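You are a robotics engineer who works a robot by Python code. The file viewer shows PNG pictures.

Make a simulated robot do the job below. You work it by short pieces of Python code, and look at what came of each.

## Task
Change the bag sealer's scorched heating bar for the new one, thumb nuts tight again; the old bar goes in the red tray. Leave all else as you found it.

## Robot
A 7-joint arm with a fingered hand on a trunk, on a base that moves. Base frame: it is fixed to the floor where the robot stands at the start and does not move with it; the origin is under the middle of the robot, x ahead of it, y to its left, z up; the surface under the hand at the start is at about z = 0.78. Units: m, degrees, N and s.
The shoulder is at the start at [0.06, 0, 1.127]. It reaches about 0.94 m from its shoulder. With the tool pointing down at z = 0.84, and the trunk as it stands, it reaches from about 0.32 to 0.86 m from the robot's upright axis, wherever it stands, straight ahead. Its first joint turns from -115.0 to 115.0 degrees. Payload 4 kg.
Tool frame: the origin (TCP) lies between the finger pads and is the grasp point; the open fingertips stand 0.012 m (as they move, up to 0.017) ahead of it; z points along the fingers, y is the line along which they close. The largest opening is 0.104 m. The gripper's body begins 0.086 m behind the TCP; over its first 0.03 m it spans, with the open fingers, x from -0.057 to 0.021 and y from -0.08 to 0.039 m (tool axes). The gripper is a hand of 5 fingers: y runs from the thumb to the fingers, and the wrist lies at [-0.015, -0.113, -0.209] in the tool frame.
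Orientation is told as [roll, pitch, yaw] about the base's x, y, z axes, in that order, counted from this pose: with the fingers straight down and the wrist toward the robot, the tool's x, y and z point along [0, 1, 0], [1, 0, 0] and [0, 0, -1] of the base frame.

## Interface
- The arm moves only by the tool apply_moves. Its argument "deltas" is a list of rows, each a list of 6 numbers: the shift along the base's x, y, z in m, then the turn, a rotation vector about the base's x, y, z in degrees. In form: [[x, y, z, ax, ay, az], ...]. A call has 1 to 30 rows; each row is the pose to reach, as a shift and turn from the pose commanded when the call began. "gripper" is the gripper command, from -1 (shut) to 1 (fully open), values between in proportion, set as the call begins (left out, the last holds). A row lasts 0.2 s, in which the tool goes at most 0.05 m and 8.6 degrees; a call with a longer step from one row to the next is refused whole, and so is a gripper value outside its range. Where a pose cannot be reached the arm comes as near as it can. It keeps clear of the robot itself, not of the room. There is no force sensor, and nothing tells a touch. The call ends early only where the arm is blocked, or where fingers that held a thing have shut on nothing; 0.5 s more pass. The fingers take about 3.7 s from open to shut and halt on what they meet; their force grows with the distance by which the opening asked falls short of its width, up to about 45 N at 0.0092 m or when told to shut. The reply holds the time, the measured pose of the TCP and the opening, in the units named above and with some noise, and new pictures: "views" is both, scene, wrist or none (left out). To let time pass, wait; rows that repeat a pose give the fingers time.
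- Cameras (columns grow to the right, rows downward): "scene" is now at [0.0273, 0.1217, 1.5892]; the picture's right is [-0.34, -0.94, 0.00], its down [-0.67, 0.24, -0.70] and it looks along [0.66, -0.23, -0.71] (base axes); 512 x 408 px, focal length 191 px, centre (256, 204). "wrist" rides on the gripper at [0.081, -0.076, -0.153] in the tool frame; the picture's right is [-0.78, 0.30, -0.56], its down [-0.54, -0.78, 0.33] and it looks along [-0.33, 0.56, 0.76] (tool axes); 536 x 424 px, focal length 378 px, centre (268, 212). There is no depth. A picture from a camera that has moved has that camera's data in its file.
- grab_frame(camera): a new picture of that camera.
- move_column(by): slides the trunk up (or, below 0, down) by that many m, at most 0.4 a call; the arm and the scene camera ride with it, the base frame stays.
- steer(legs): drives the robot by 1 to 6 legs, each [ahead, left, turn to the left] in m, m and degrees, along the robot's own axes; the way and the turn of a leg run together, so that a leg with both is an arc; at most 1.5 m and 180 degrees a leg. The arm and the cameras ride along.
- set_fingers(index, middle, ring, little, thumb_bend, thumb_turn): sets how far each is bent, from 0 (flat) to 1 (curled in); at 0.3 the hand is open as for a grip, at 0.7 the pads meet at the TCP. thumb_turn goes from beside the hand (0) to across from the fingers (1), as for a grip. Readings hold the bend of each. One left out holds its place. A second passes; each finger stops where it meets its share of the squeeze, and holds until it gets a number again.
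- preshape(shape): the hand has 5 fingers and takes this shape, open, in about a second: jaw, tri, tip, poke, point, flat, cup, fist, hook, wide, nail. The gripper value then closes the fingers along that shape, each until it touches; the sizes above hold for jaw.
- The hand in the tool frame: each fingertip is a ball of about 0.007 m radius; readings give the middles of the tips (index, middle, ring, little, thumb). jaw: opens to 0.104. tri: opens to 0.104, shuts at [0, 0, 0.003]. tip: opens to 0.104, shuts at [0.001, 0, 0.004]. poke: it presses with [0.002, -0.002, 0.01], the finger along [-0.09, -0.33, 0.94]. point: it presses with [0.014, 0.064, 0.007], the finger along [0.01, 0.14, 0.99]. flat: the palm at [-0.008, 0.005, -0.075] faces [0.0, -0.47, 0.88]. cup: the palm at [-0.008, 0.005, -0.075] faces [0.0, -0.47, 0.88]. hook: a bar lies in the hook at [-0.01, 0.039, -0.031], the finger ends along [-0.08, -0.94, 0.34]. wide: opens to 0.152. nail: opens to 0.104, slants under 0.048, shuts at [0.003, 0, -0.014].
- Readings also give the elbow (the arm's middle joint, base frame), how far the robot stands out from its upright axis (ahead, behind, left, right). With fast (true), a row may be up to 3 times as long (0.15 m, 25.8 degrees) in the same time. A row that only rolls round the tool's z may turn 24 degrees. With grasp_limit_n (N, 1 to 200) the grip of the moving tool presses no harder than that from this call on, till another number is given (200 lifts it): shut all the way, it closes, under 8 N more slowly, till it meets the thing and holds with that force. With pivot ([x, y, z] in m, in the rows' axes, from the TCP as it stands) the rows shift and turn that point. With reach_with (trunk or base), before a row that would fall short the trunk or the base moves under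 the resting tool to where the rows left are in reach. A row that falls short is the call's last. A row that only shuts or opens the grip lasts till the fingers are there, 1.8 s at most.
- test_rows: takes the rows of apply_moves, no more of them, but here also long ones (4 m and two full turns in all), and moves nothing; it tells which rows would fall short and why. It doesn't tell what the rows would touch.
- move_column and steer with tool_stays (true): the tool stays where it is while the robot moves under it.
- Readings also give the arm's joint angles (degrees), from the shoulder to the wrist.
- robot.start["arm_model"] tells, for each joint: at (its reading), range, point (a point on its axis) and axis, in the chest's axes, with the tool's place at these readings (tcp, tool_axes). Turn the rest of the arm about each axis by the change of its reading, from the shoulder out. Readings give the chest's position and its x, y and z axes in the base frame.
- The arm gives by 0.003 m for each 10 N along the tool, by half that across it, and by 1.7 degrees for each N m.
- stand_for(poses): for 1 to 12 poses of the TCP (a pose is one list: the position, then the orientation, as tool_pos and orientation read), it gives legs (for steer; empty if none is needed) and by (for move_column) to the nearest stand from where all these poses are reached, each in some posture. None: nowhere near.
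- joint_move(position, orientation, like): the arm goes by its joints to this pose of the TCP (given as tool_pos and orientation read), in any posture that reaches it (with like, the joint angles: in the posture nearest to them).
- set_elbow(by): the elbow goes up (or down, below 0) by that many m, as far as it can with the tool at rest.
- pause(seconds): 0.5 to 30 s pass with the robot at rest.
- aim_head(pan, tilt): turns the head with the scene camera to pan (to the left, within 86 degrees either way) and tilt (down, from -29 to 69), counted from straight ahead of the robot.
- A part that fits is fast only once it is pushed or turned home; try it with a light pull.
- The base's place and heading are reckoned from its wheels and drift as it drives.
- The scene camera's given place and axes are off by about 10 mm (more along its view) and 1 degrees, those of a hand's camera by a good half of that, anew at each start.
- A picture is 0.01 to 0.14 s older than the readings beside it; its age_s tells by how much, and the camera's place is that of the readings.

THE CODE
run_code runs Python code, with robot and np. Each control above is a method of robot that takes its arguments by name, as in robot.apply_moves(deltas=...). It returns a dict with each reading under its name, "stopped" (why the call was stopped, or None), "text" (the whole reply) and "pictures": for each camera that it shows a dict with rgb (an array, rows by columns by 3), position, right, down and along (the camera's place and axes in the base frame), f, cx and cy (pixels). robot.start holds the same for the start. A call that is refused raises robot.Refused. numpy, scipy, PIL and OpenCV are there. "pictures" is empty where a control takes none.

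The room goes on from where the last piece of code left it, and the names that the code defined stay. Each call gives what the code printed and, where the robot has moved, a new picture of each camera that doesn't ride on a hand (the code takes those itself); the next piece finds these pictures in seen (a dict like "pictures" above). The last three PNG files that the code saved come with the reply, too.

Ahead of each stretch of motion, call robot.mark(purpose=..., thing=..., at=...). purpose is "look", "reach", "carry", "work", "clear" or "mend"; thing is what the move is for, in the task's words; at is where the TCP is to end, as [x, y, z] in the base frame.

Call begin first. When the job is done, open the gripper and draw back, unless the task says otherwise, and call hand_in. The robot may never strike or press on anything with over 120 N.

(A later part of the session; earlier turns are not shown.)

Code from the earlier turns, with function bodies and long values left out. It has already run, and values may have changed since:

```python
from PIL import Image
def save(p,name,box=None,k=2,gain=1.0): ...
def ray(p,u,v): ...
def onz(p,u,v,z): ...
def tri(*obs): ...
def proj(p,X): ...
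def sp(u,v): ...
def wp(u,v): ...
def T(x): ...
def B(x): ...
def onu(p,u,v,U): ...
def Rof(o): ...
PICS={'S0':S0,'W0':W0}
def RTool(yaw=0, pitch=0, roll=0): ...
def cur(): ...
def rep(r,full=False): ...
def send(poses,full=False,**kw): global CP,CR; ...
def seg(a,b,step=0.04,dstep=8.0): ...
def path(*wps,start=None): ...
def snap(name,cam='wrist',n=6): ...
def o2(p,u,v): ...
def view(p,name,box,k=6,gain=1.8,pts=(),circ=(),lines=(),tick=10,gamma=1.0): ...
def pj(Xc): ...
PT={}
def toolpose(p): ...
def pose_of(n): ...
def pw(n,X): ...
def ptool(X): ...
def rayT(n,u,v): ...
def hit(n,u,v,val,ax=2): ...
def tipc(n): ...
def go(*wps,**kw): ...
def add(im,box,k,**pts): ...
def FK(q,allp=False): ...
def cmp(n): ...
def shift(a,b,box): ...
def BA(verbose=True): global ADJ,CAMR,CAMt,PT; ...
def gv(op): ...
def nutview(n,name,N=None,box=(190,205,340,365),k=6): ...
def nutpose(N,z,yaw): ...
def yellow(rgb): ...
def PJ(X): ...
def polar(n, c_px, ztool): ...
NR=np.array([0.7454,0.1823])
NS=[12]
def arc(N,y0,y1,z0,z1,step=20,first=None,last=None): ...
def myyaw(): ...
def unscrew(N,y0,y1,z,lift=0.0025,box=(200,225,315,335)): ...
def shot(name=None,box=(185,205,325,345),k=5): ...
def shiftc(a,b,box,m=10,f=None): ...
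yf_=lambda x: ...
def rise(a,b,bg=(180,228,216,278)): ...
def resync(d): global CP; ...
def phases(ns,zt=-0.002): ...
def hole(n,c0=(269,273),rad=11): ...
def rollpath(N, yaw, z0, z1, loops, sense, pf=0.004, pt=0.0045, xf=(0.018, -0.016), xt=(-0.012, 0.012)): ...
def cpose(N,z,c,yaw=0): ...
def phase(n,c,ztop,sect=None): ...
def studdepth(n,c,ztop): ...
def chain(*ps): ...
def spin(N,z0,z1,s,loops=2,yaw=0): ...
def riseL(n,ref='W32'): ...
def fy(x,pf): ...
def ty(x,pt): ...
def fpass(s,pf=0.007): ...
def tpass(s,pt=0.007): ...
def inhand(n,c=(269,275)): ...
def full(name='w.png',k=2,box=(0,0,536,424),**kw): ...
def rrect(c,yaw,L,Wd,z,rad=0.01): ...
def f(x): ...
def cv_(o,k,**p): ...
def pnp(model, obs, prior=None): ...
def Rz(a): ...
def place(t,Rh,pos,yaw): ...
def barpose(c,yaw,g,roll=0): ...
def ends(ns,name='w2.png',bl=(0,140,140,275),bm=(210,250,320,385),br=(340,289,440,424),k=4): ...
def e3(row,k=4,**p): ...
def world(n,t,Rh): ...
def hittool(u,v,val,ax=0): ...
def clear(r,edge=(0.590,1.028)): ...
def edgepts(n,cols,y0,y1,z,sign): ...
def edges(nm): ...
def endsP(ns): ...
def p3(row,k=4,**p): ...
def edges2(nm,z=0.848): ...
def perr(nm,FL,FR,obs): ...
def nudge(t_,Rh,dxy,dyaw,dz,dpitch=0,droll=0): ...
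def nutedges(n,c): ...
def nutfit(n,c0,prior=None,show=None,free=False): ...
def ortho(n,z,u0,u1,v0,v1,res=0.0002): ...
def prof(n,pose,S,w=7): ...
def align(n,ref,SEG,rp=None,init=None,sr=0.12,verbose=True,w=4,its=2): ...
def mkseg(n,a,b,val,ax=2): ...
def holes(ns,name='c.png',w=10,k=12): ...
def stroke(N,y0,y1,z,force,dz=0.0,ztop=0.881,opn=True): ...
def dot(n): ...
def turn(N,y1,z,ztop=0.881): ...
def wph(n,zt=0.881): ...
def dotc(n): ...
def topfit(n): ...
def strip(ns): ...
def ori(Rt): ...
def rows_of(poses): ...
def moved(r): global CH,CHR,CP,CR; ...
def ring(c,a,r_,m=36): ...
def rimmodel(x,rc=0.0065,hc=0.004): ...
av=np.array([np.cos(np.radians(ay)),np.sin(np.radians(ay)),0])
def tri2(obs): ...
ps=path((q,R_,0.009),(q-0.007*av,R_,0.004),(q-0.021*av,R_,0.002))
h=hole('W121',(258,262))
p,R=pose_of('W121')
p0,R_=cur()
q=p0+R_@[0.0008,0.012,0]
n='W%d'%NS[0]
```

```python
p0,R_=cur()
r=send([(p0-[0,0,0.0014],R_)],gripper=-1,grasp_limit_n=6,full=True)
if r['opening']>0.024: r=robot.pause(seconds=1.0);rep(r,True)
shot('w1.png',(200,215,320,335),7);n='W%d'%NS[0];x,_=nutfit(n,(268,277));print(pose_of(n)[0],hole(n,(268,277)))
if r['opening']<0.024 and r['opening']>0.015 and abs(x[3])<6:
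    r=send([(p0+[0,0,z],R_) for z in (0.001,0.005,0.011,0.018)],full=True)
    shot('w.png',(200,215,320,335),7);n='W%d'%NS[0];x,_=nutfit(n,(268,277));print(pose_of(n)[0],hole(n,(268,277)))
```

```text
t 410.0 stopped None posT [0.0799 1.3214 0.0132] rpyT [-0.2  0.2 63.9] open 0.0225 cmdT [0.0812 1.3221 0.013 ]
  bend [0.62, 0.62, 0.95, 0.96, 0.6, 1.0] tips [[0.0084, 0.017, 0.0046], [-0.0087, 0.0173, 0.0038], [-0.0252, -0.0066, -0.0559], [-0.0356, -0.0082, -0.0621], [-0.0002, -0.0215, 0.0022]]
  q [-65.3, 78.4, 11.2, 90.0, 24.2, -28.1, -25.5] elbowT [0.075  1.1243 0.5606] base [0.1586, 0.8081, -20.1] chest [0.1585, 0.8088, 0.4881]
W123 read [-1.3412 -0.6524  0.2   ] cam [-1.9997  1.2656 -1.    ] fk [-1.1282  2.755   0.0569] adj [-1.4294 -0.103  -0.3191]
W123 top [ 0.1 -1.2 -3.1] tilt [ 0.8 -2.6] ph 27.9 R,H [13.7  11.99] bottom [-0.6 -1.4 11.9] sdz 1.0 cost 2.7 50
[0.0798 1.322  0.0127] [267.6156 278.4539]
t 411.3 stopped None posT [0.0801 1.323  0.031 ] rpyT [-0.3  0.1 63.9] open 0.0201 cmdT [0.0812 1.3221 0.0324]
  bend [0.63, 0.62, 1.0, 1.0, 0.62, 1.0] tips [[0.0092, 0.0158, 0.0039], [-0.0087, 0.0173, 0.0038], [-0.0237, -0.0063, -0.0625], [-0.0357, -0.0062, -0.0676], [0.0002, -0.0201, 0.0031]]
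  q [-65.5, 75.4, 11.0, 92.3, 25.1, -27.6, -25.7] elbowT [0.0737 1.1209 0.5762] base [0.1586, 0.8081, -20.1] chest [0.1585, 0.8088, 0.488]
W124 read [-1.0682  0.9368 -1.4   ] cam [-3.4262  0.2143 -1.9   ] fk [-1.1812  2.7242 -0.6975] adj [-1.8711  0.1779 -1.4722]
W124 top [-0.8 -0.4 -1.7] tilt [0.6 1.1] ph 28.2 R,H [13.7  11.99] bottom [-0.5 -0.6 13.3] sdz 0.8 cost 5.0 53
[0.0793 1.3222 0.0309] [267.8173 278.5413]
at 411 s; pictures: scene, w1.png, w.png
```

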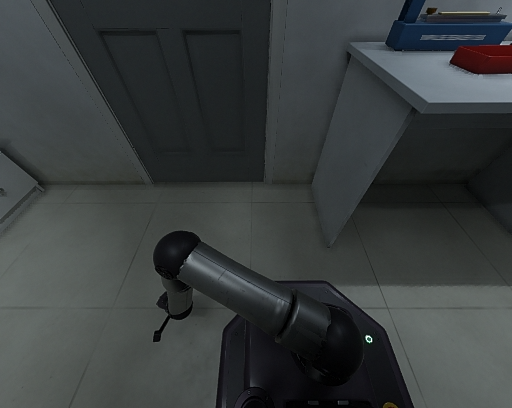

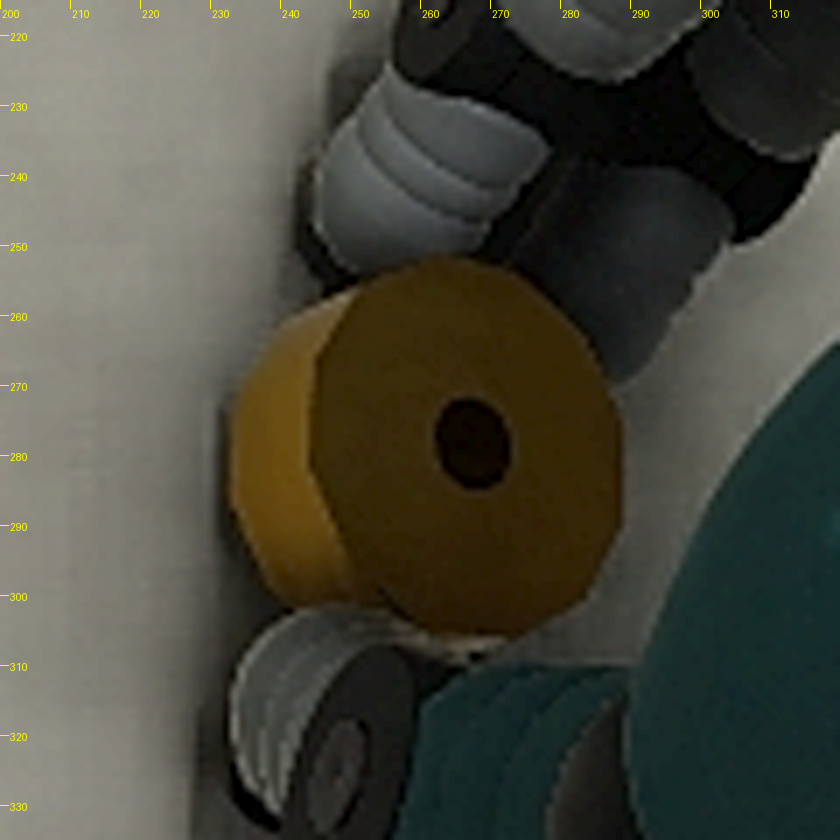

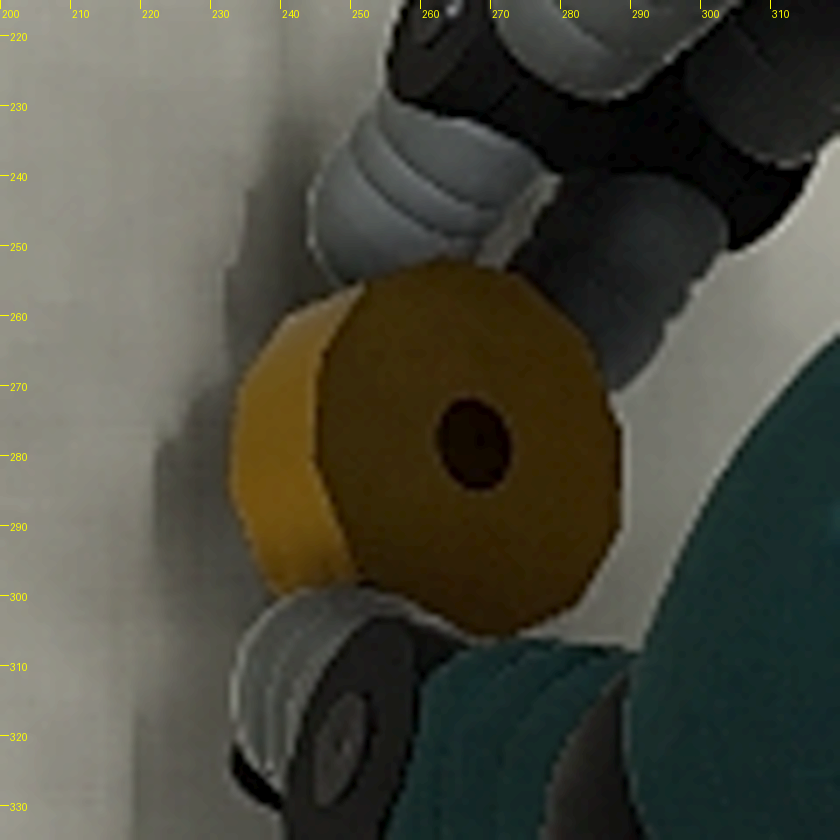

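```python
robot.mark(purpose='mend',thing='right thumb nut (back to its stud)',at=list(B([*NR,0.884])))
p0,R_=cur()
r=go((p0+[0,0,0.012],R_,0.012),((0.08,1.29,0.19),R_,0.022),((0.08,1.288,0.20),R_,0.01),full=True)
shot('w.png',(200,215,320,335),7);n='W%d'%NS[0];x,_=nutfit(n,(268,277));print(hole(n,(268,277)))
```

```text
t 413.8 stopped None posT [0.0795 1.2876 0.1988] rpyT [-0.2  0.1 63.9] open 0.0207 cmdT [0.08  1.288 0.2  ]
  bend [0.64, 0.62, 1.0, 1.0, 0.61, 1.0] tips [[0.0085, 0.0146, 0.0044], [-0.0082, 0.0165, 0.0036], [-0.0247, -0.0048, -0.0636], [-0.0372, -0.0055, -0.0685], [-0.0007, -0.0202, 0.0034]]
  q [-67.2, 46.1, 7.4, 112.0, 32.7, -17.7, -28.1] elbowT [0.0306 1.0438 0.7316] base [0.1586, 0.8081, -20.1] chest [0.1584, 0.8087, 0.488]
W125 read [-0.5058 -0.357  -1.2   ] cam [-1.2406 -0.2759 -2.9   ] fk [-1.5709  1.7093 -1.0942] adj [-0.6059 -0.6702 -1.939 ]
W125 top [-1.7 -0.  -0.6] tilt [ 0.8 -0.2] ph 26.5 R,H [13.7  11.98] bottom [-1.7 -0.2 14.4] sdz 1.1 cost 2.2 45
[268.2886 279.1696]
at 414 s; pictures: scene, w.png
```

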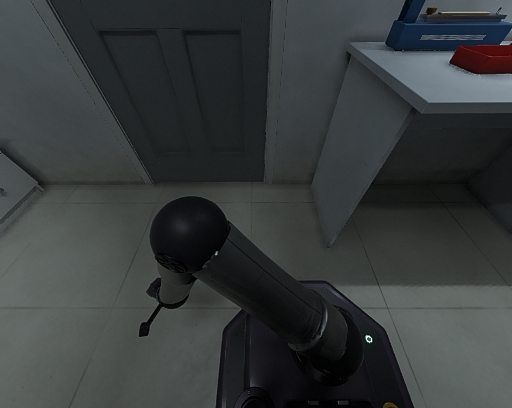

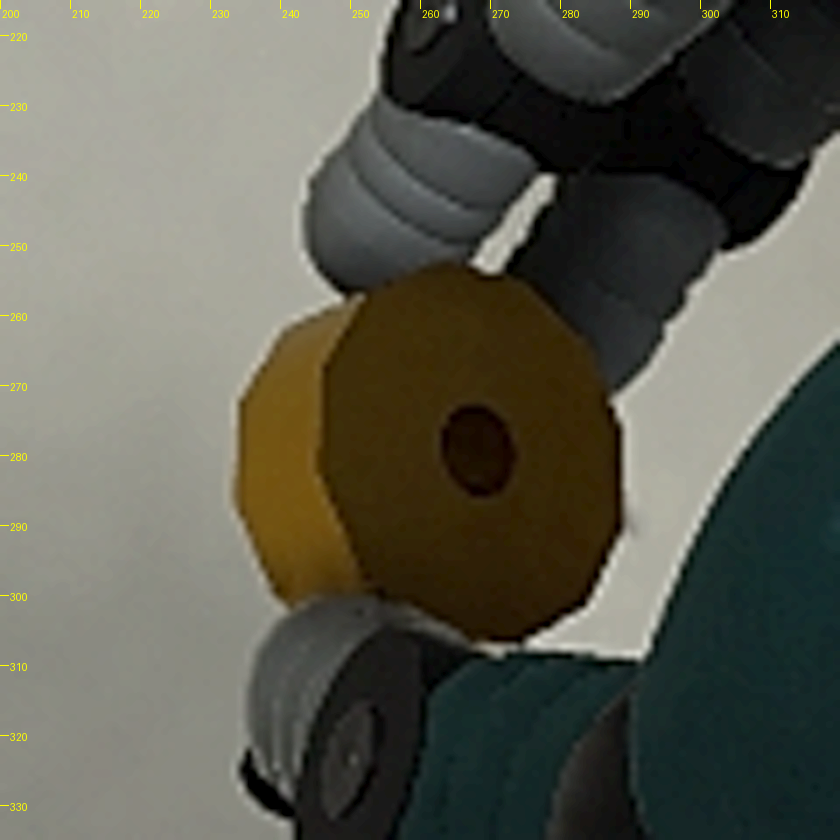

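```python
r=robot.move_column(by=0.38);moved(r)
shot('w.png',(200,215,320,335),7);n='W%d'%NS[0];x,_=nutfit(n,(268,277));print(hole(n,(268,277)))
```

```text
t 419.1 stopped None posT [0.0806 1.2871 0.5791] rpyT [-0.2  0.1 63.8] open 0.0193 cmdT [0.0806 1.2871 0.5791]
  bend [0.64, 0.63, 1.0, 1.0, 0.63, 1.0] tips [[0.0085, 0.0146, 0.0044], [-0.0087, 0.0174, 0.0042], [-0.0253, -0.0057, -0.0651], [-0.0383, -0.0058, -0.0693], [-0.001, -0.0186, 0.0027]]
  q [-65.8, 46.1, 9.1, 112.2, 34.7, -18.4, -30.8] elbowT [0.0315 1.0421 1.1084] base [0.1586, 0.8081, -20.1] chest [0.1582, 0.8082, 0.8683]
  baseT [-0.1274  0.8136  0.    ]
W126 read [0. 0. 0.] cam [-2.772  -0.2952 -0.2487] fk [-2.3502  1.4584  0.7512] adj [-1.2963 -0.1413 -0.0604]
W126 top [-2.   0.  -0.3] tilt [-1.6 -0.5] ph -2.3 R,H [13.7  11.99] bottom [-2.2  0.5 14.7] sdz 1.0 cost 4.4 54
[268.5677 279.4757]
at 419 s; pictures: scene, w.png
```

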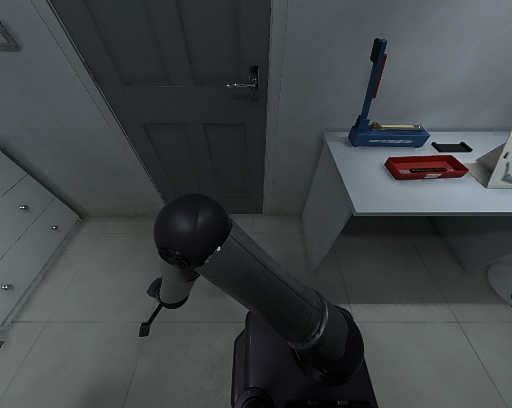

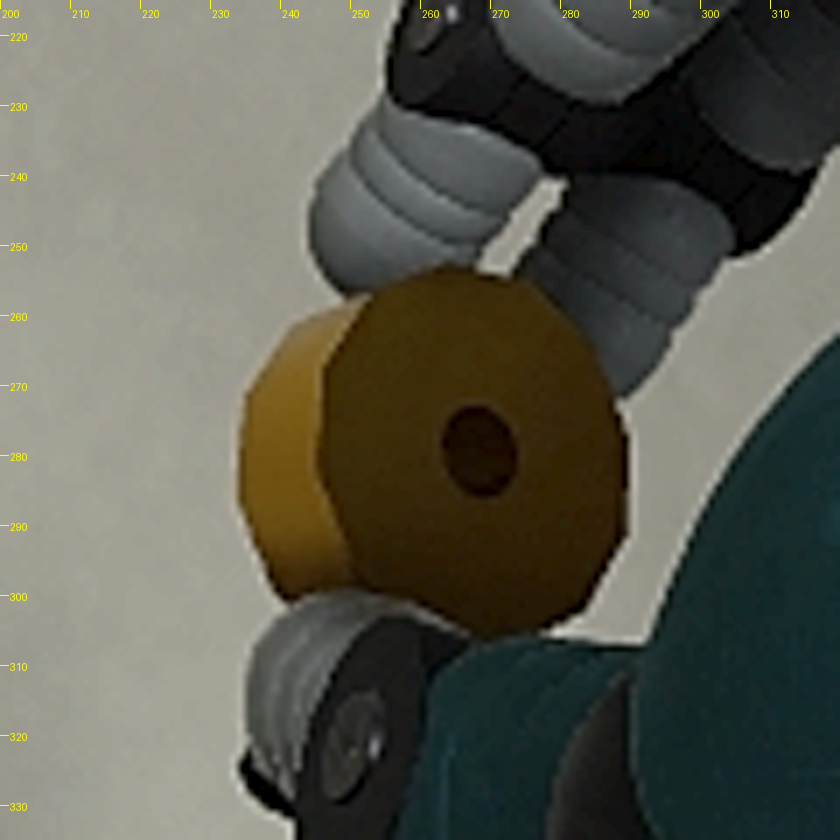

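```python
r=robot.move_column(by=0.4);moved(r)
shot();n='W%d'%NS[0];h=hole(n,(268,277));print(h)
assert np.hypot(*(h-[268.6,279.5]))<1.5
r=robot.steer(legs=[[0.12,-0.548,0],[0.098,-0.04,0]]);print(r['stopped']);moved(r)
shot('w.png',(200,215,320,335),7);n='W%d'%NS[0];x,_=nutfit(n,(268,277));print(hole(n,(268,277)))
p=snap('S24','scene',8);save(p,'s.png',(150,150,400,330),4,1.3)
for nm,box in (('sealer',(232,205,300,232)),('tray',(250,240,315,272)),('card',(330,222,420,280)),('handle',(115,165,160,200))):
    d=shiftc('S22','S24',box,16);c=np.array([(box[0]+box[2])/2,(box[1]+box[3])/2]);print(nm,d,T(onz(PICS['S24'],*(c+d),0.85))-T(onz(PICS['S22'],*c,0.85)))
```

```text
t 424.5 stopped None posT [0.0801 1.2887 0.9792] rpyT [-0.3  0.1 63.9] open 0.0182 cmdT [0.0801 1.2887 0.9792]
  bend [0.63, 0.63, 1.0, 1.0, 0.62, 1.0] tips [[0.0097, 0.0157, 0.0029], [-0.0087, 0.0174, 0.0042], [-0.0253, -0.0057, -0.0651], [-0.0383, -0.0058, -0.0693], [-0.0001, -0.0185, 0.0026]]
  q [-65.7, 46.2, 9.2, 112.1, 34.7, -18.4, -31.0] elbowT [0.0375 1.0416 1.5089] base [0.1586, 0.8081, -20.1] chest [0.1596, 0.8104, 1.2687]
  baseT [-0.1274  0.8136  0.    ]
W127 read [0. 0. 0.] cam [-0.4438 -1.1483 -3.2062] fk [-1.064   2.7948  0.6645] adj [-0.1968 -0.6057 -1.5921]
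[267.5442 278.8261]
None
t 428.9 stopped None posT [0.2988 0.6992 0.9789] rpyT [ 0.2  0.  63.8] open 0.0182 cmdT [0.2988 0.6992 0.9789]
  bend [0.63, 0.63, 1.0, 1.0, 0.62, 1.0] tips [[0.0097, 0.0157, 0.0029], [-0.0091, 0.0159, 0.0034], [-0.0253, -0.0057, -0.0651], [-0.0383, -0.0058, -0.0693], [-0.0001, -0.0185, 0.0026]]
  q [-64.8, 46.1, 10.0, 112.4, 33.8, -18.7, -30.6] elbowT [0.2586 0.4505 1.5126] base [0.1639, 0.1787, -20.2] chest [0.1645, 0.1818, 1.2671]
  baseT [0.0929 0.224  0.    ]
W128 read [0. 0. 0.] cam [ 1.0181 -0.0273 -0.3818] fk [0.5706 2.4297 0.366 ] adj [ 0.5223  0.1118 -0.155 ]
W128 top [-0.9 -0.3 -1.5] tilt [ 1.8 -0.1] ph 29.3 R,H [13.7  11.93] bottom [-1.  -0.8 13.5] sdz 0.6 cost 8.2 78
[267.4899 278.6499]
sealer [ 2.25  -0.125] [ 0.0035 -0.001   0.    ]
tray [ 2.375 -0.125] [ 0.0039 -0.0009  0.    ]
card [2.625 0.   ] [ 0.0054 -0.0018  0.    ]
handle [1.75 0.  ] [-0.0016  0.0006  0.    ]
at 429 s; pictures: scene, w.png, s.png
```

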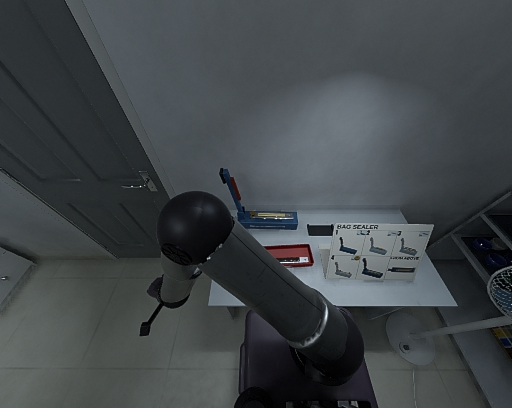

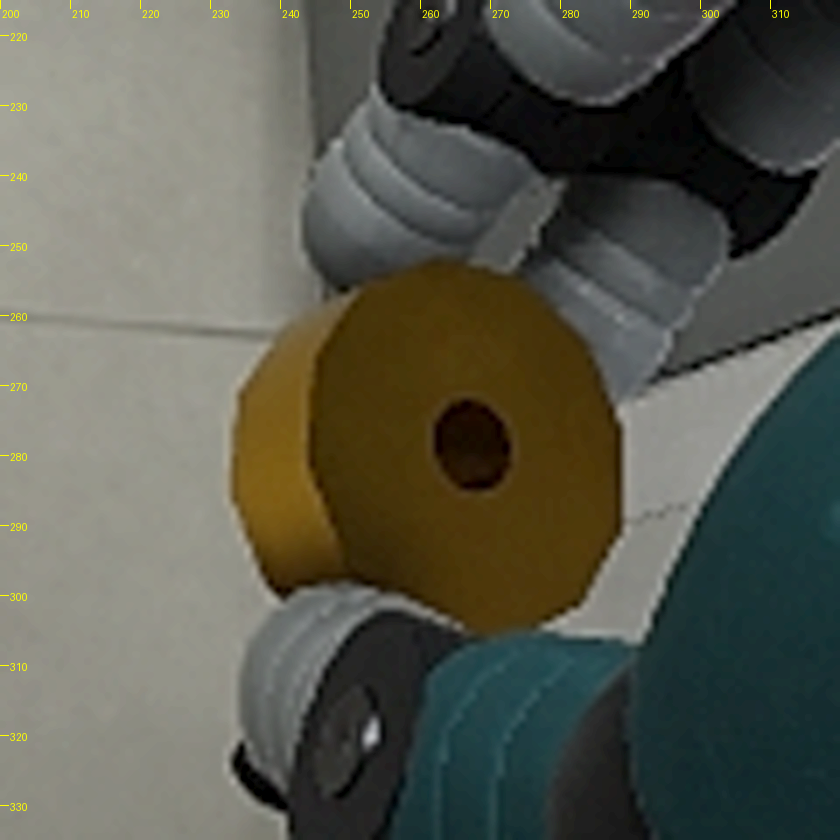

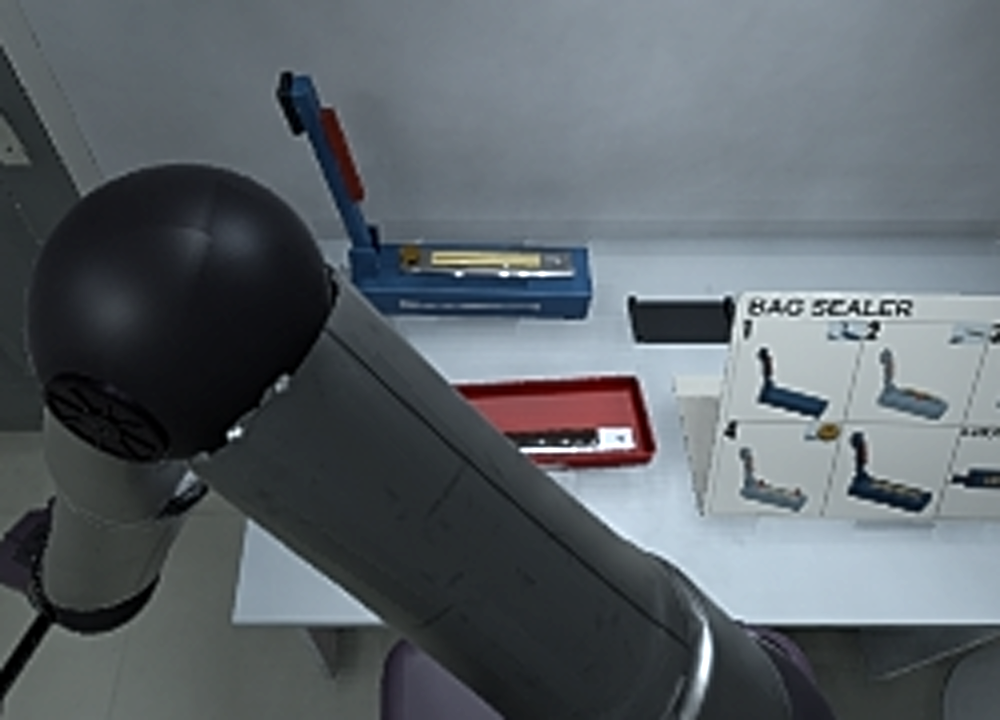

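```python
for k in ('W9','W12','W16'): print(k,PICS[k]['read']['joint angles']);clear(PICS[k]['read'])
ps=path(((0.31,0.69,0.979),RTool(64),0.012),((0.46,0.54,0.97),RTool(68),0.027),((0.60,0.36,0.955),RTool(74),0.027),((0.69,0.245,0.94),RTool(80),0.025),((0.70,0.232,0.937),RTool(81),0.02))
print(len(ps),robot.test_rows(deltas=rows_of(ps+[(np.array([0.749,0.182,0.92]),RTool(85))]))['text'])
r=send(ps,full=True);clear(r)
n=full();print(hole(n,(268,277)))
```

```text
W9 [41.4, 90.5, 83.2, 55.7, -49.8, 74.0, -78.7]
elbow [ 0.4113 -0.0167  1.1243] wrist [0.7492 0.0673 1.0886] forearm axis to card edge 0.077
W12 [37.3, 100.7, 74.6, 47.2, -47.9, 65.9, -89.6]
elbow [0.4246 0.0062 1.2013] wrist [0.7508 0.0682 1.0904] forearm axis to card edge 0.1109
W16 [36.2, 97.5, 67.1, 47.4, -39.6, 63.8, -91.9]
elbow [0.4286 0.0087 1.2219] wrist [0.7481 0.0681 1.0918] forearm axis to card edge 0.1189
26 every row is in reach
fingertips at the last pose, as now bent (base frame): [[0.765, -0.068, 0.916], [0.781, -0.075, 0.916], [0.786, -0.101, 0.985], [0.797, -0.106, 0.99], [0.758, -0.103, 0.917]]
t 434.6 stopped None posT [0.702  0.2324 0.9355] rpyT [-0.2 -0.1 81.1] open 0.0189 cmdT [0.7   0.232 0.937]
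  bend [0.64, 0.63, 1.0, 1.0, 0.63, 1.0] tips [[0.0083, 0.0153, 0.0034], [-0.0092, 0.0173, 0.0042], [-0.0253, -0.0057, -0.0651], [-0.0383, -0.0058, -0.0693], [-0.0013, -0.0194, 0.0023]]
  q [42.6, 85.1, 61.2, 72.0, -34.3, 49.7, -79.7] elbowT [ 0.4103 -0.0147  1.299 ] base [0.1641, 0.1785, -20.2] chest [0.1646, 0.1773, 1.2682]
elbow [ 0.4091 -0.0139  1.2985] wrist [0.6965 0.1177 1.1481] forearm axis to card edge 0.1654
W129 read [ 2.0426  0.43   -1.5   ] cam [-0.949  -0.4445 -0.4   ] fk [-1.0331  4.237   0.8336] adj [ 0.6879  0.0956 -0.823 ]
[269.1048 279.5212]
at 435 s; pictures: scene, w.png
```

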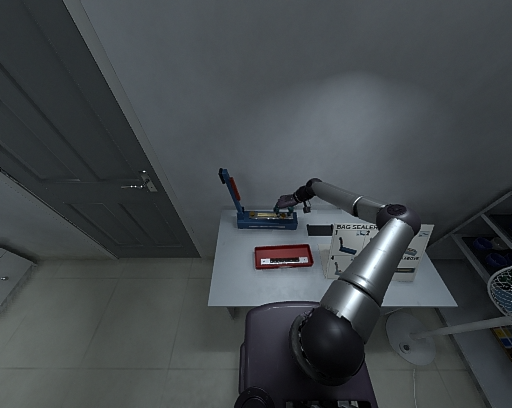

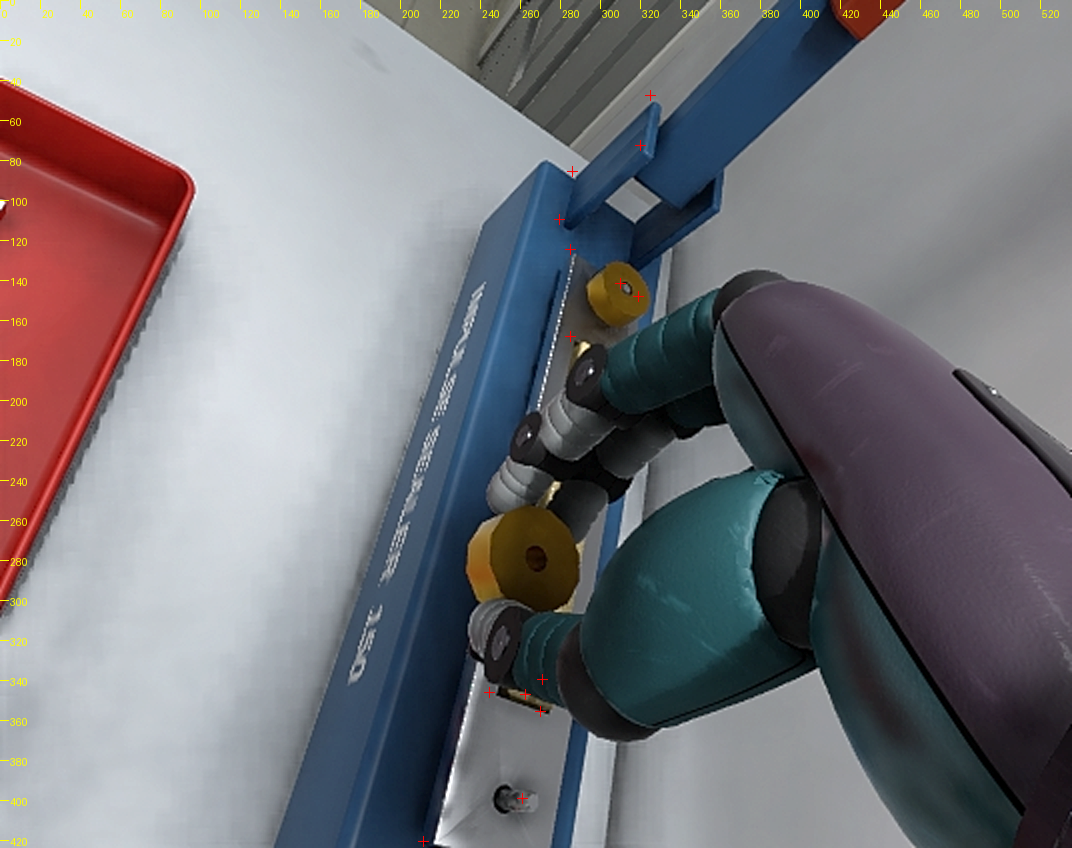

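```python
n='W129'
a=view(PICS[n],None,(238,380,278,420),16,1.5,tick=5);b=view(PICS[n],None,(293,124,333,164),16,1.7,tick=5)
im=Image.new('RGB',(1280,640));im.paste(a,(0,0));im.paste(b,(640,0));im.save('c.png')
print(hit(n,264.5,400,0.881),hit(n,313,143.7,0.881))
nutfit(n,(268,279),show='fit.png');
```

```text
[0.7482 0.1822 0.881 ] [0.757  0.3917 0.881 ]
W129 top [-0.7 -1.3 -3. ] tilt [-0.2  0.2] ph 27.2 R,H [13.7  12.01] bottom [-0.6 -1.3 12. ] sdz 0.8 cost 13.5 67
at 435 s; pictures: c.png, fit.png
```

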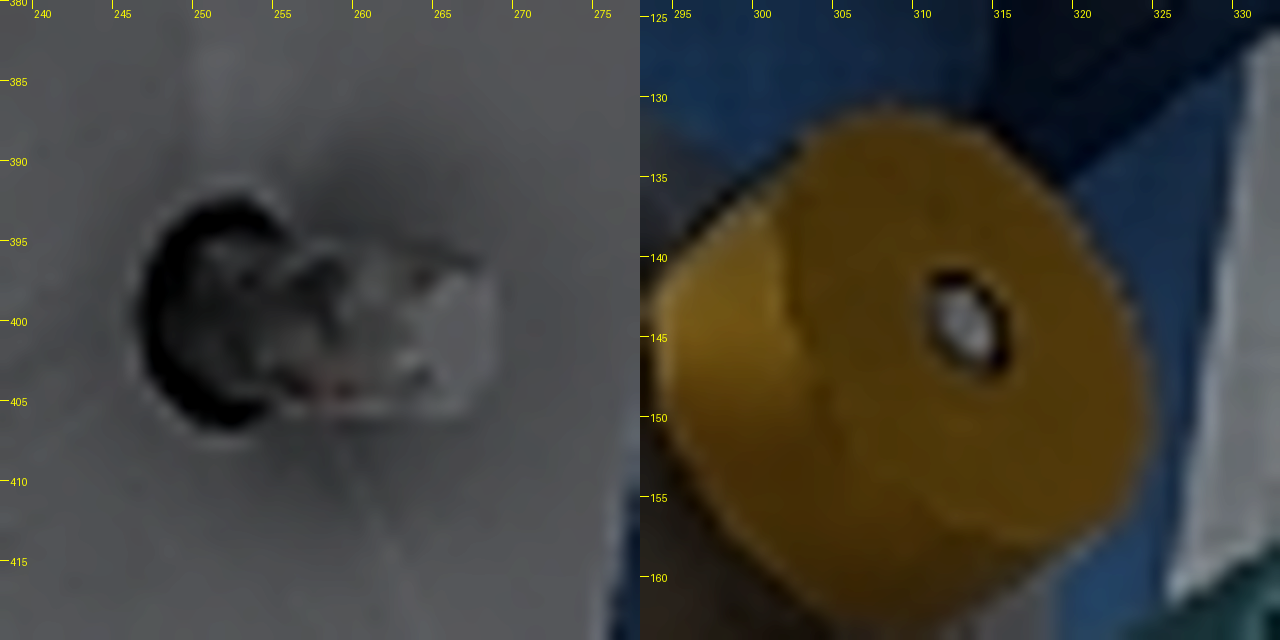

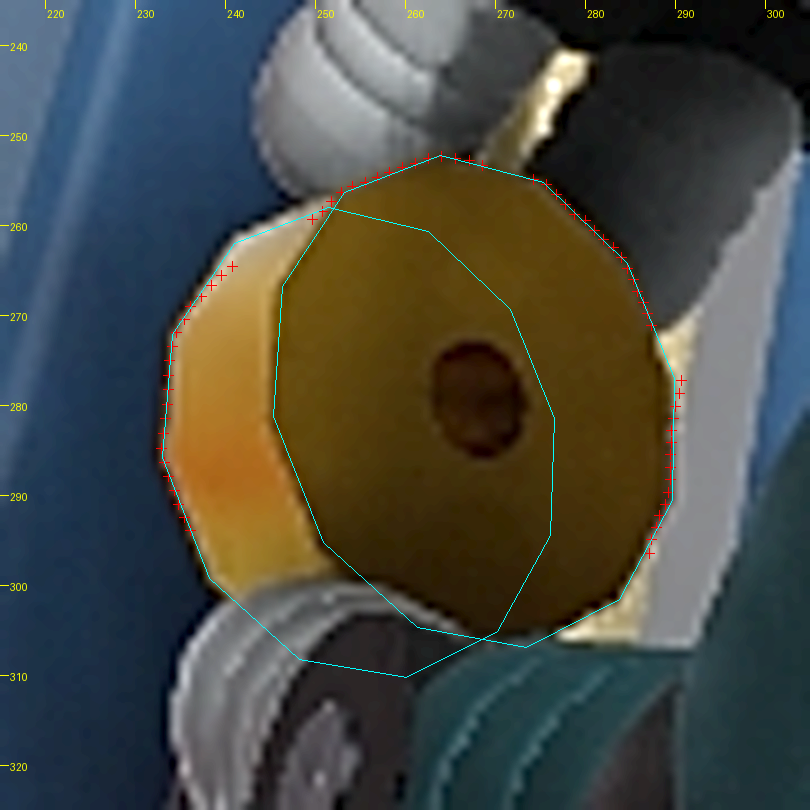

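```python
s1=hit('W129',266.4,401,0.881);s0=hit('W129',252.2,399.6,0.8655);print(s1,s0)
NR=np.array([0.7492,0.1819]);G=np.array([-0.0006,-0.0009,0])
for k in PT: PT[k]=PT[k]+[0.0036,-0.0004,0]
pe,Re=nutpose(NR,0.902,85)
ps=path(((0.738,0.191,0.916),RTool(84),0.016),(pe+[0,0,0.005],Re,0.008),(pe,Re,0.005))
r=send(ps,full=True);clear(r)
n=full();print(hole(n,(268,279)));nutfit(n,(268,279))
view(PICS[n],'w2.png',(200,245,300,325),10,1.8,gamma=0.85,pts=[pw(n,[*NR,z]) for z in (0.8655,0.87,0.875,0.881)],tick=5);
```

```text
[0.7497 0.1819 0.881 ] [0.7492 0.1821 0.8655]
t 437.4 stopped None posT [0.7479 0.1822 0.9007] rpyT [-0.2 -0.4 85.2] open 0.0189 cmdT [0.7487 0.1828 0.902 ]
  bend [0.64, 0.63, 1.0, 1.0, 0.63, 1.0] tips [[0.0083, 0.0153, 0.0034], [-0.0092, 0.0173, 0.0042], [-0.0253, -0.0057, -0.0651], [-0.0383, -0.0058, -0.0693], [-0.0013, -0.0194, 0.0023]]
  q [36.4, 93.5, 62.5, 48.2, -32.7, 63.6, -93.6] elbowT [0.4332 0.0134 1.2457] base [0.1641, 0.1785, -20.2] chest [0.1647, 0.1771, 1.2682]
elbow [0.4339 0.0146 1.2472] wrist [0.7531 0.066  1.113 ] forearm axis to card edge 0.1417
W130 read [-0.787  -0.6673 -1.3   ] cam [-0.7661 -2.0991 -1.2   ] fk [-1.5594  2.4099  0.9757] adj [-0.7563 -0.7331 -0.9434]
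[268.167 279.566]
W130 top [-1.3 -0.6 -1.3] tilt [-1.9 -0.1] ph 25.4 R,H [13.7 12. ] bottom [-1.3 -0.1 13.7] sdz 0.6 cost 26.3 79
at 437 s; pictures: scene, w.png, w2.png
```

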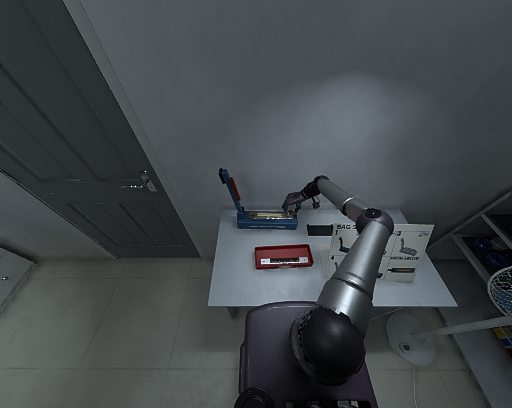

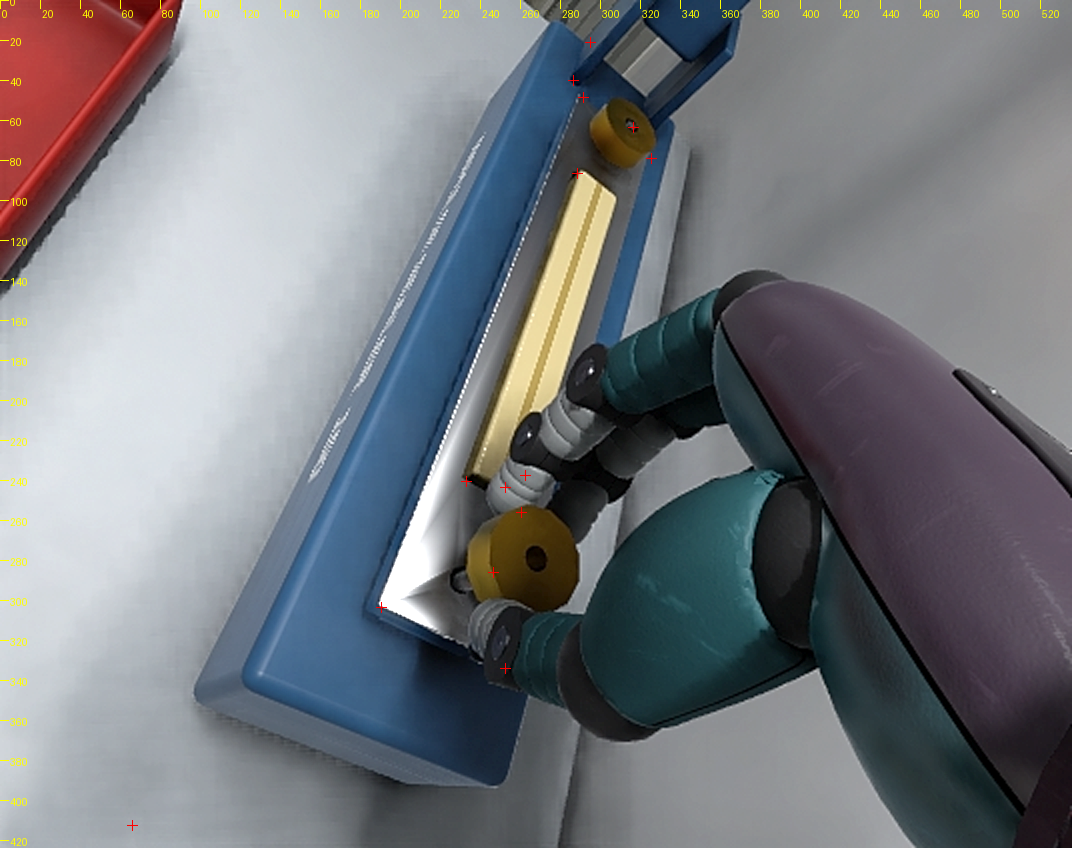

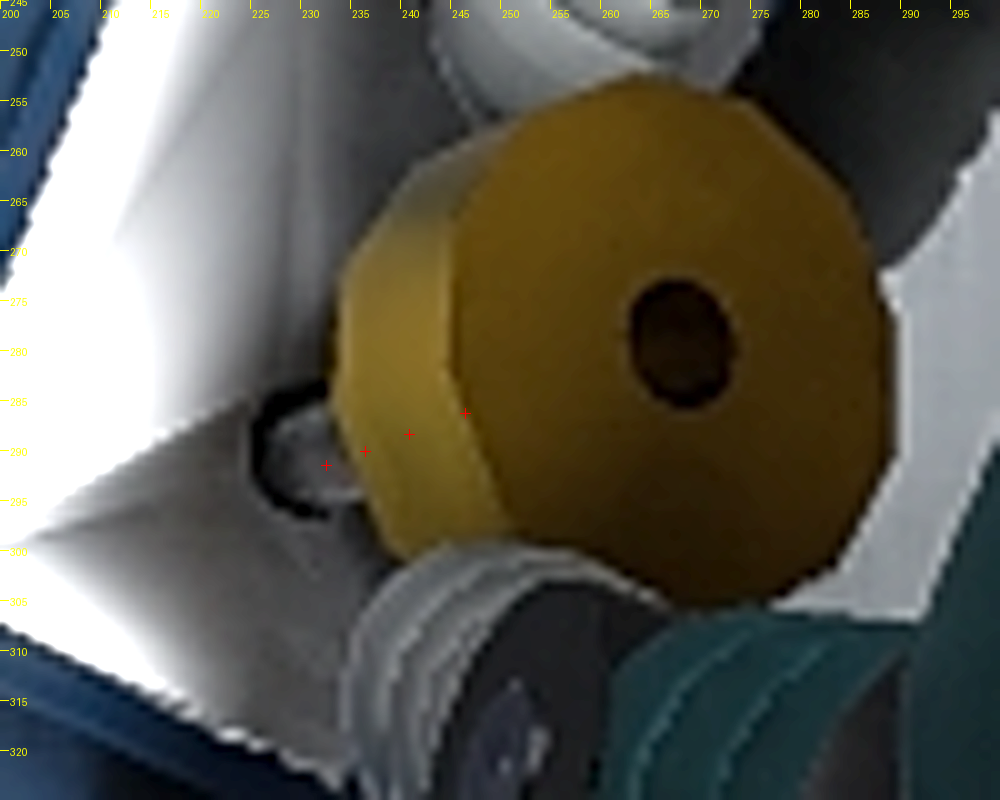

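```python
print(hittool(231.3,290.3,pose_of('W130')[0][2]-0.8655,2)*1e3)
p0,R_=cur()
r=send([(np.r_[p0[:2]+[-0.0004,0.0001],z],R_) for z in (0.8995,0.8975,0.896,0.8945,0.893,0.8915,0.890)],full=True)
shot('w.png',(180,225,310,335),7);n='W%d'%NS[0];print(hole(n,(268,279)));nutfit(n,(268,279));
```

```text
[-0.1806 -0.0821 35.5566]
t 439.3 stopped None posT [0.7488 0.1828 0.8902] rpyT [-0.2 -0.4 85.2] open 0.019 cmdT [0.7483 0.1829 0.89  ]
  bend [0.63, 0.63, 1.0, 1.0, 0.63, 1.0] tips [[0.0083, 0.0153, 0.0034], [-0.0092, 0.0173, 0.0042], [-0.0253, -0.0057, -0.0651], [-0.0383, -0.0058, -0.0693], [-0.0013, -0.0194, 0.0023]]
  q [36.0, 94.7, 62.2, 47.2, -32.6, 63.3, -94.5] elbowT [0.4339 0.0167 1.2393] base [0.1641, 0.1785, -20.2] chest [0.1648, 0.1772, 1.2682]
W131 read [ 0.5441 -0.1091  0.2   ] cam [ 0.0015 -2.9167 -0.6   ] fk [-1.8753  2.8878  1.6036] adj [ 0.3185 -0.8695  0.1181]
[268.374  279.2059]
W131 top [-1.1 -0.7 -1.7] tilt [-2.4 -0.8] ph 25.1 R,H [13.7 12. ] bottom [-1.3 -0.1 13.3] sdz 0.6 cost 18.9 79
at 439 s; pictures: scene, w.png
```

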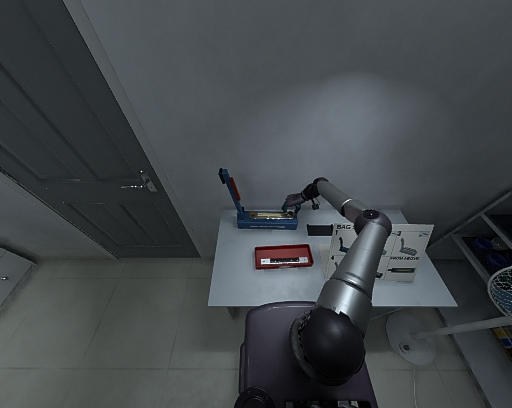

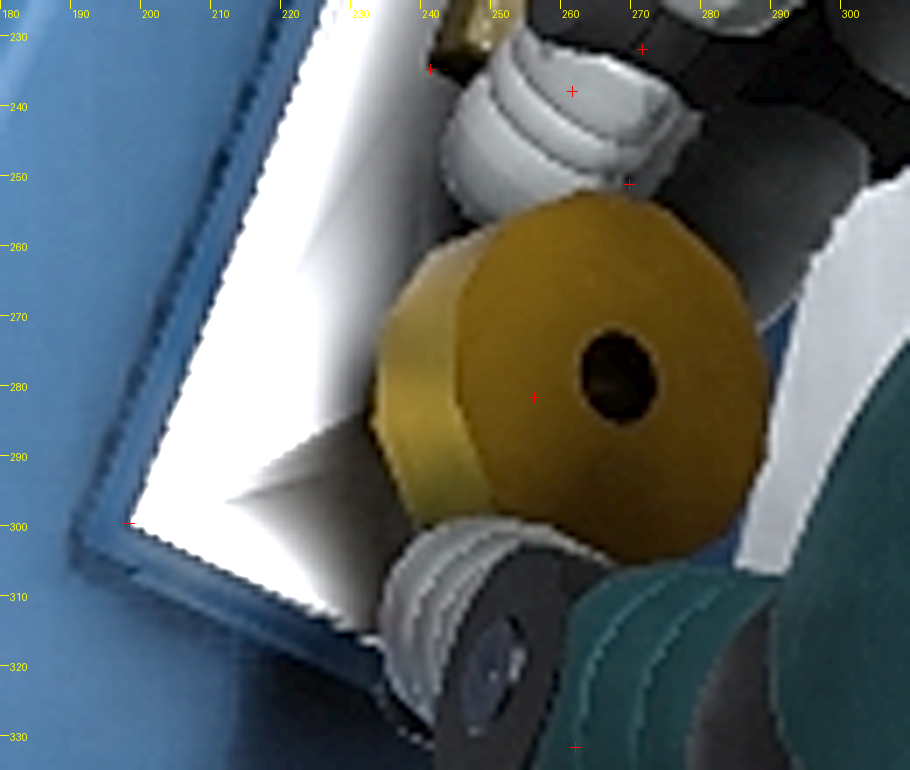

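```python
p0,R_=cur()
r=send([(np.r_[p0[:2],z],R_) for z in (0.8875,0.885,0.8828,0.8808)],full=True);clear(r)
shot('w.png',(180,225,310,335),7);n='W%d'%NS[0];h=hole(n,(268,279));print(h,hit(n,*h,0.885),wph(n,0.885));nutfit(n,(268,279));
for k in ('W7','W8','W9','W11','W12'):
    c=PICS[k]['cmd'];print(k,c[0].round(4),hole(k,(270,275)).round(1))
```

```text
t 440.5 stopped None posT [0.7477 0.1834 0.8832] rpyT [-0.3 -0.4 85.2] open 0.0192 cmdT [0.7483 0.1829 0.8808]
  bend [0.63, 0.62, 1.0, 1.0, 0.62, 1.0] tips [[0.0084, 0.0163, 0.004], [-0.0092, 0.0173, 0.0042], [-0.0253, -0.0057, -0.0651], [-0.0383, -0.0058, -0.0693], [-0.0013, -0.0194, 0.0023]]
  q [35.6, 95.6, 62.0, 46.2, -32.6, 63.1, -95.2] elbowT [0.4335 0.0222 1.2336] base [0.1641, 0.1785, -20.2] chest [0.1645, 0.1774, 1.2683]
elbow [0.4357 0.0194 1.2346] wrist [0.7524 0.066  1.0931] forearm axis to card edge 0.1259
W132 read [-0.6095  0.4288  2.4   ] cam [ 0.0181 -1.208   0.4   ] fk [-1.4155  2.5148  2.4285] adj [-0.049   0.2075  1.8126]
[269.2043 278.0337] [0.7493 0.1827 0.885 ] 29.6
W132 top [-1.3 -0.  -2.1] tilt [-0.3 -1.8] ph 26.1 R,H [13.7  11.99] bottom [-1.7  0.  12.8] sdz 0.6 cost 25.7 87
W7 [0.745  0.1822 0.8782] [268.5 276.2]
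W8 [0.7439 0.182  0.8785] [268.8 274. ]
W9 [0.7444 0.1808 0.8787] [270.1 273.4]
W11 [0.7455 0.1839 0.8785] [268.9 274.8]
W12 [0.7448 0.1808 0.8805] [270.6 274.7]
at 440 s; pictures: scene, w.png
```

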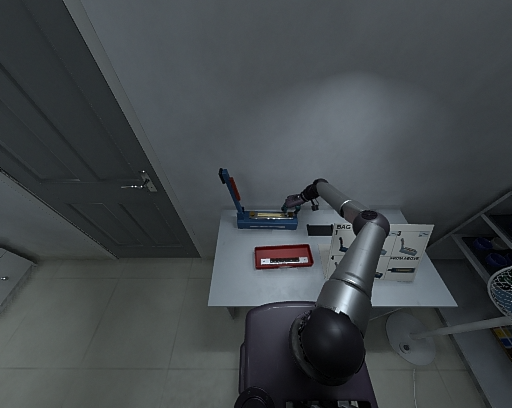

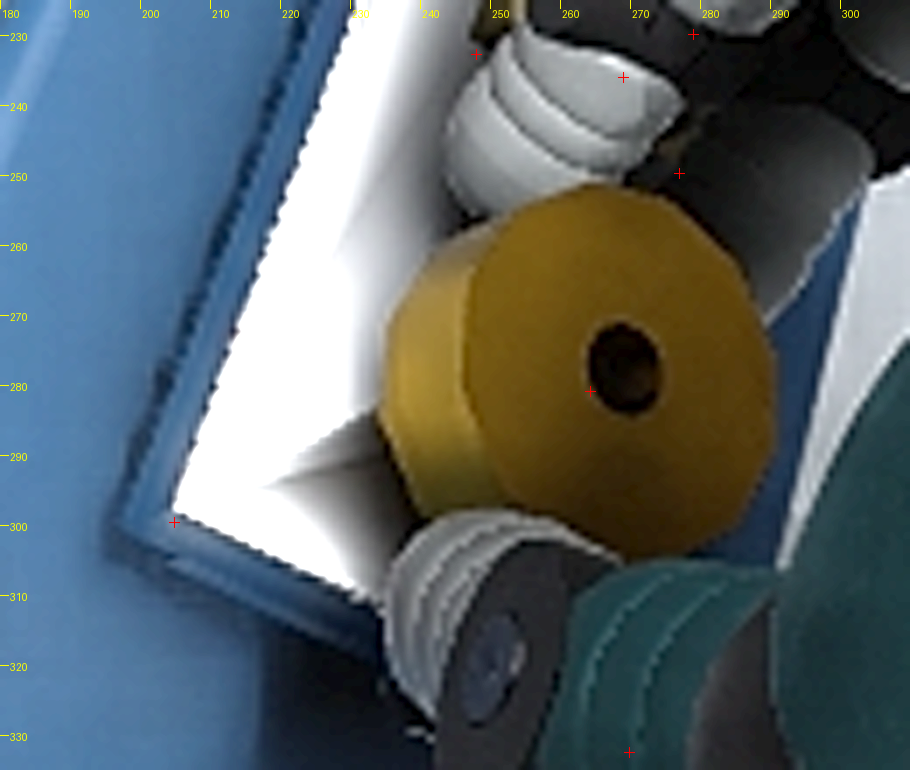

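```python
NR=np.array([0.7492,0.1824]);G=np.array([-0.0006,0.0003,0])
robot.mark(purpose='work',thing='right thumb nut',at=list(B([*NR,0.879])))
r=send([nutpose(NR,0.8808,85)]+arc(NR,85,-75,0.8808,0.8804,21,first=[7,14],last=[8]),gripper=gv(0.012),grasp_limit_n=13,full=True);clear(r)
shot('w.png',(180,225,310,335),7);n='W%d'%NS[0];h=hole(n,(268,277));print(h,hit(n,*h,0.8845),phase(n,h,0.8845));nutfit(n,(268,277));
holes(['W7','W13','W14','W15','W132',n])
```

```text
t 443.4 stopped None posT [0.7496 0.1833 0.8821] rpyT [ -0.1  -0.2 -74.9] open 0.0192 cmdT [0.7497 0.1828 0.8804]
  bend [0.64, 0.63, 1.0, 1.0, 0.62, 1.0] tips [[0.0095, 0.0148, 0.0043], [-0.0083, 0.0166, 0.0039], [-0.0253, -0.0057, -0.0651], [-0.0383, -0.0058, -0.0693], [0.001, -0.0172, 0.003]]
  q [-38.6, 95.3, -65.7, 67.1, 47.0, 44.7, 69.1] elbowT [0.4255 0.4414 1.2381] base [0.164, 0.1785, -20.2] chest [0.1655, 0.1795, 1.2688]
elbow [0.4264 0.4419 1.2368] wrist [0.7057 0.2882 1.0922] forearm axis to card edge 0.2796
W133 read [-0.0998  0.4904  1.7   ] cam [0.0226 0.6933 0.8   ] fk [-1.3906  0.6139  1.5127] adj [0.0014 0.2393 1.4532]
[269.2368 277.4337] [0.7488 0.1831 0.8845] {'tool': np.float64(18.7), 'world': np.float64(26.4), 'amp': np.float64(0.03), 'n': 282, 'r': np.float64(13.54)}
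W133 top [-1.4  0.3 -1.5] tilt [-3.   1.4] ph 26.5 R,H [13.7  12.01] bottom [-1.   1.1 13.4] sdz 0.8 cost 7.5 47
at 443 s; pictures: scene, w.png, c.png
```

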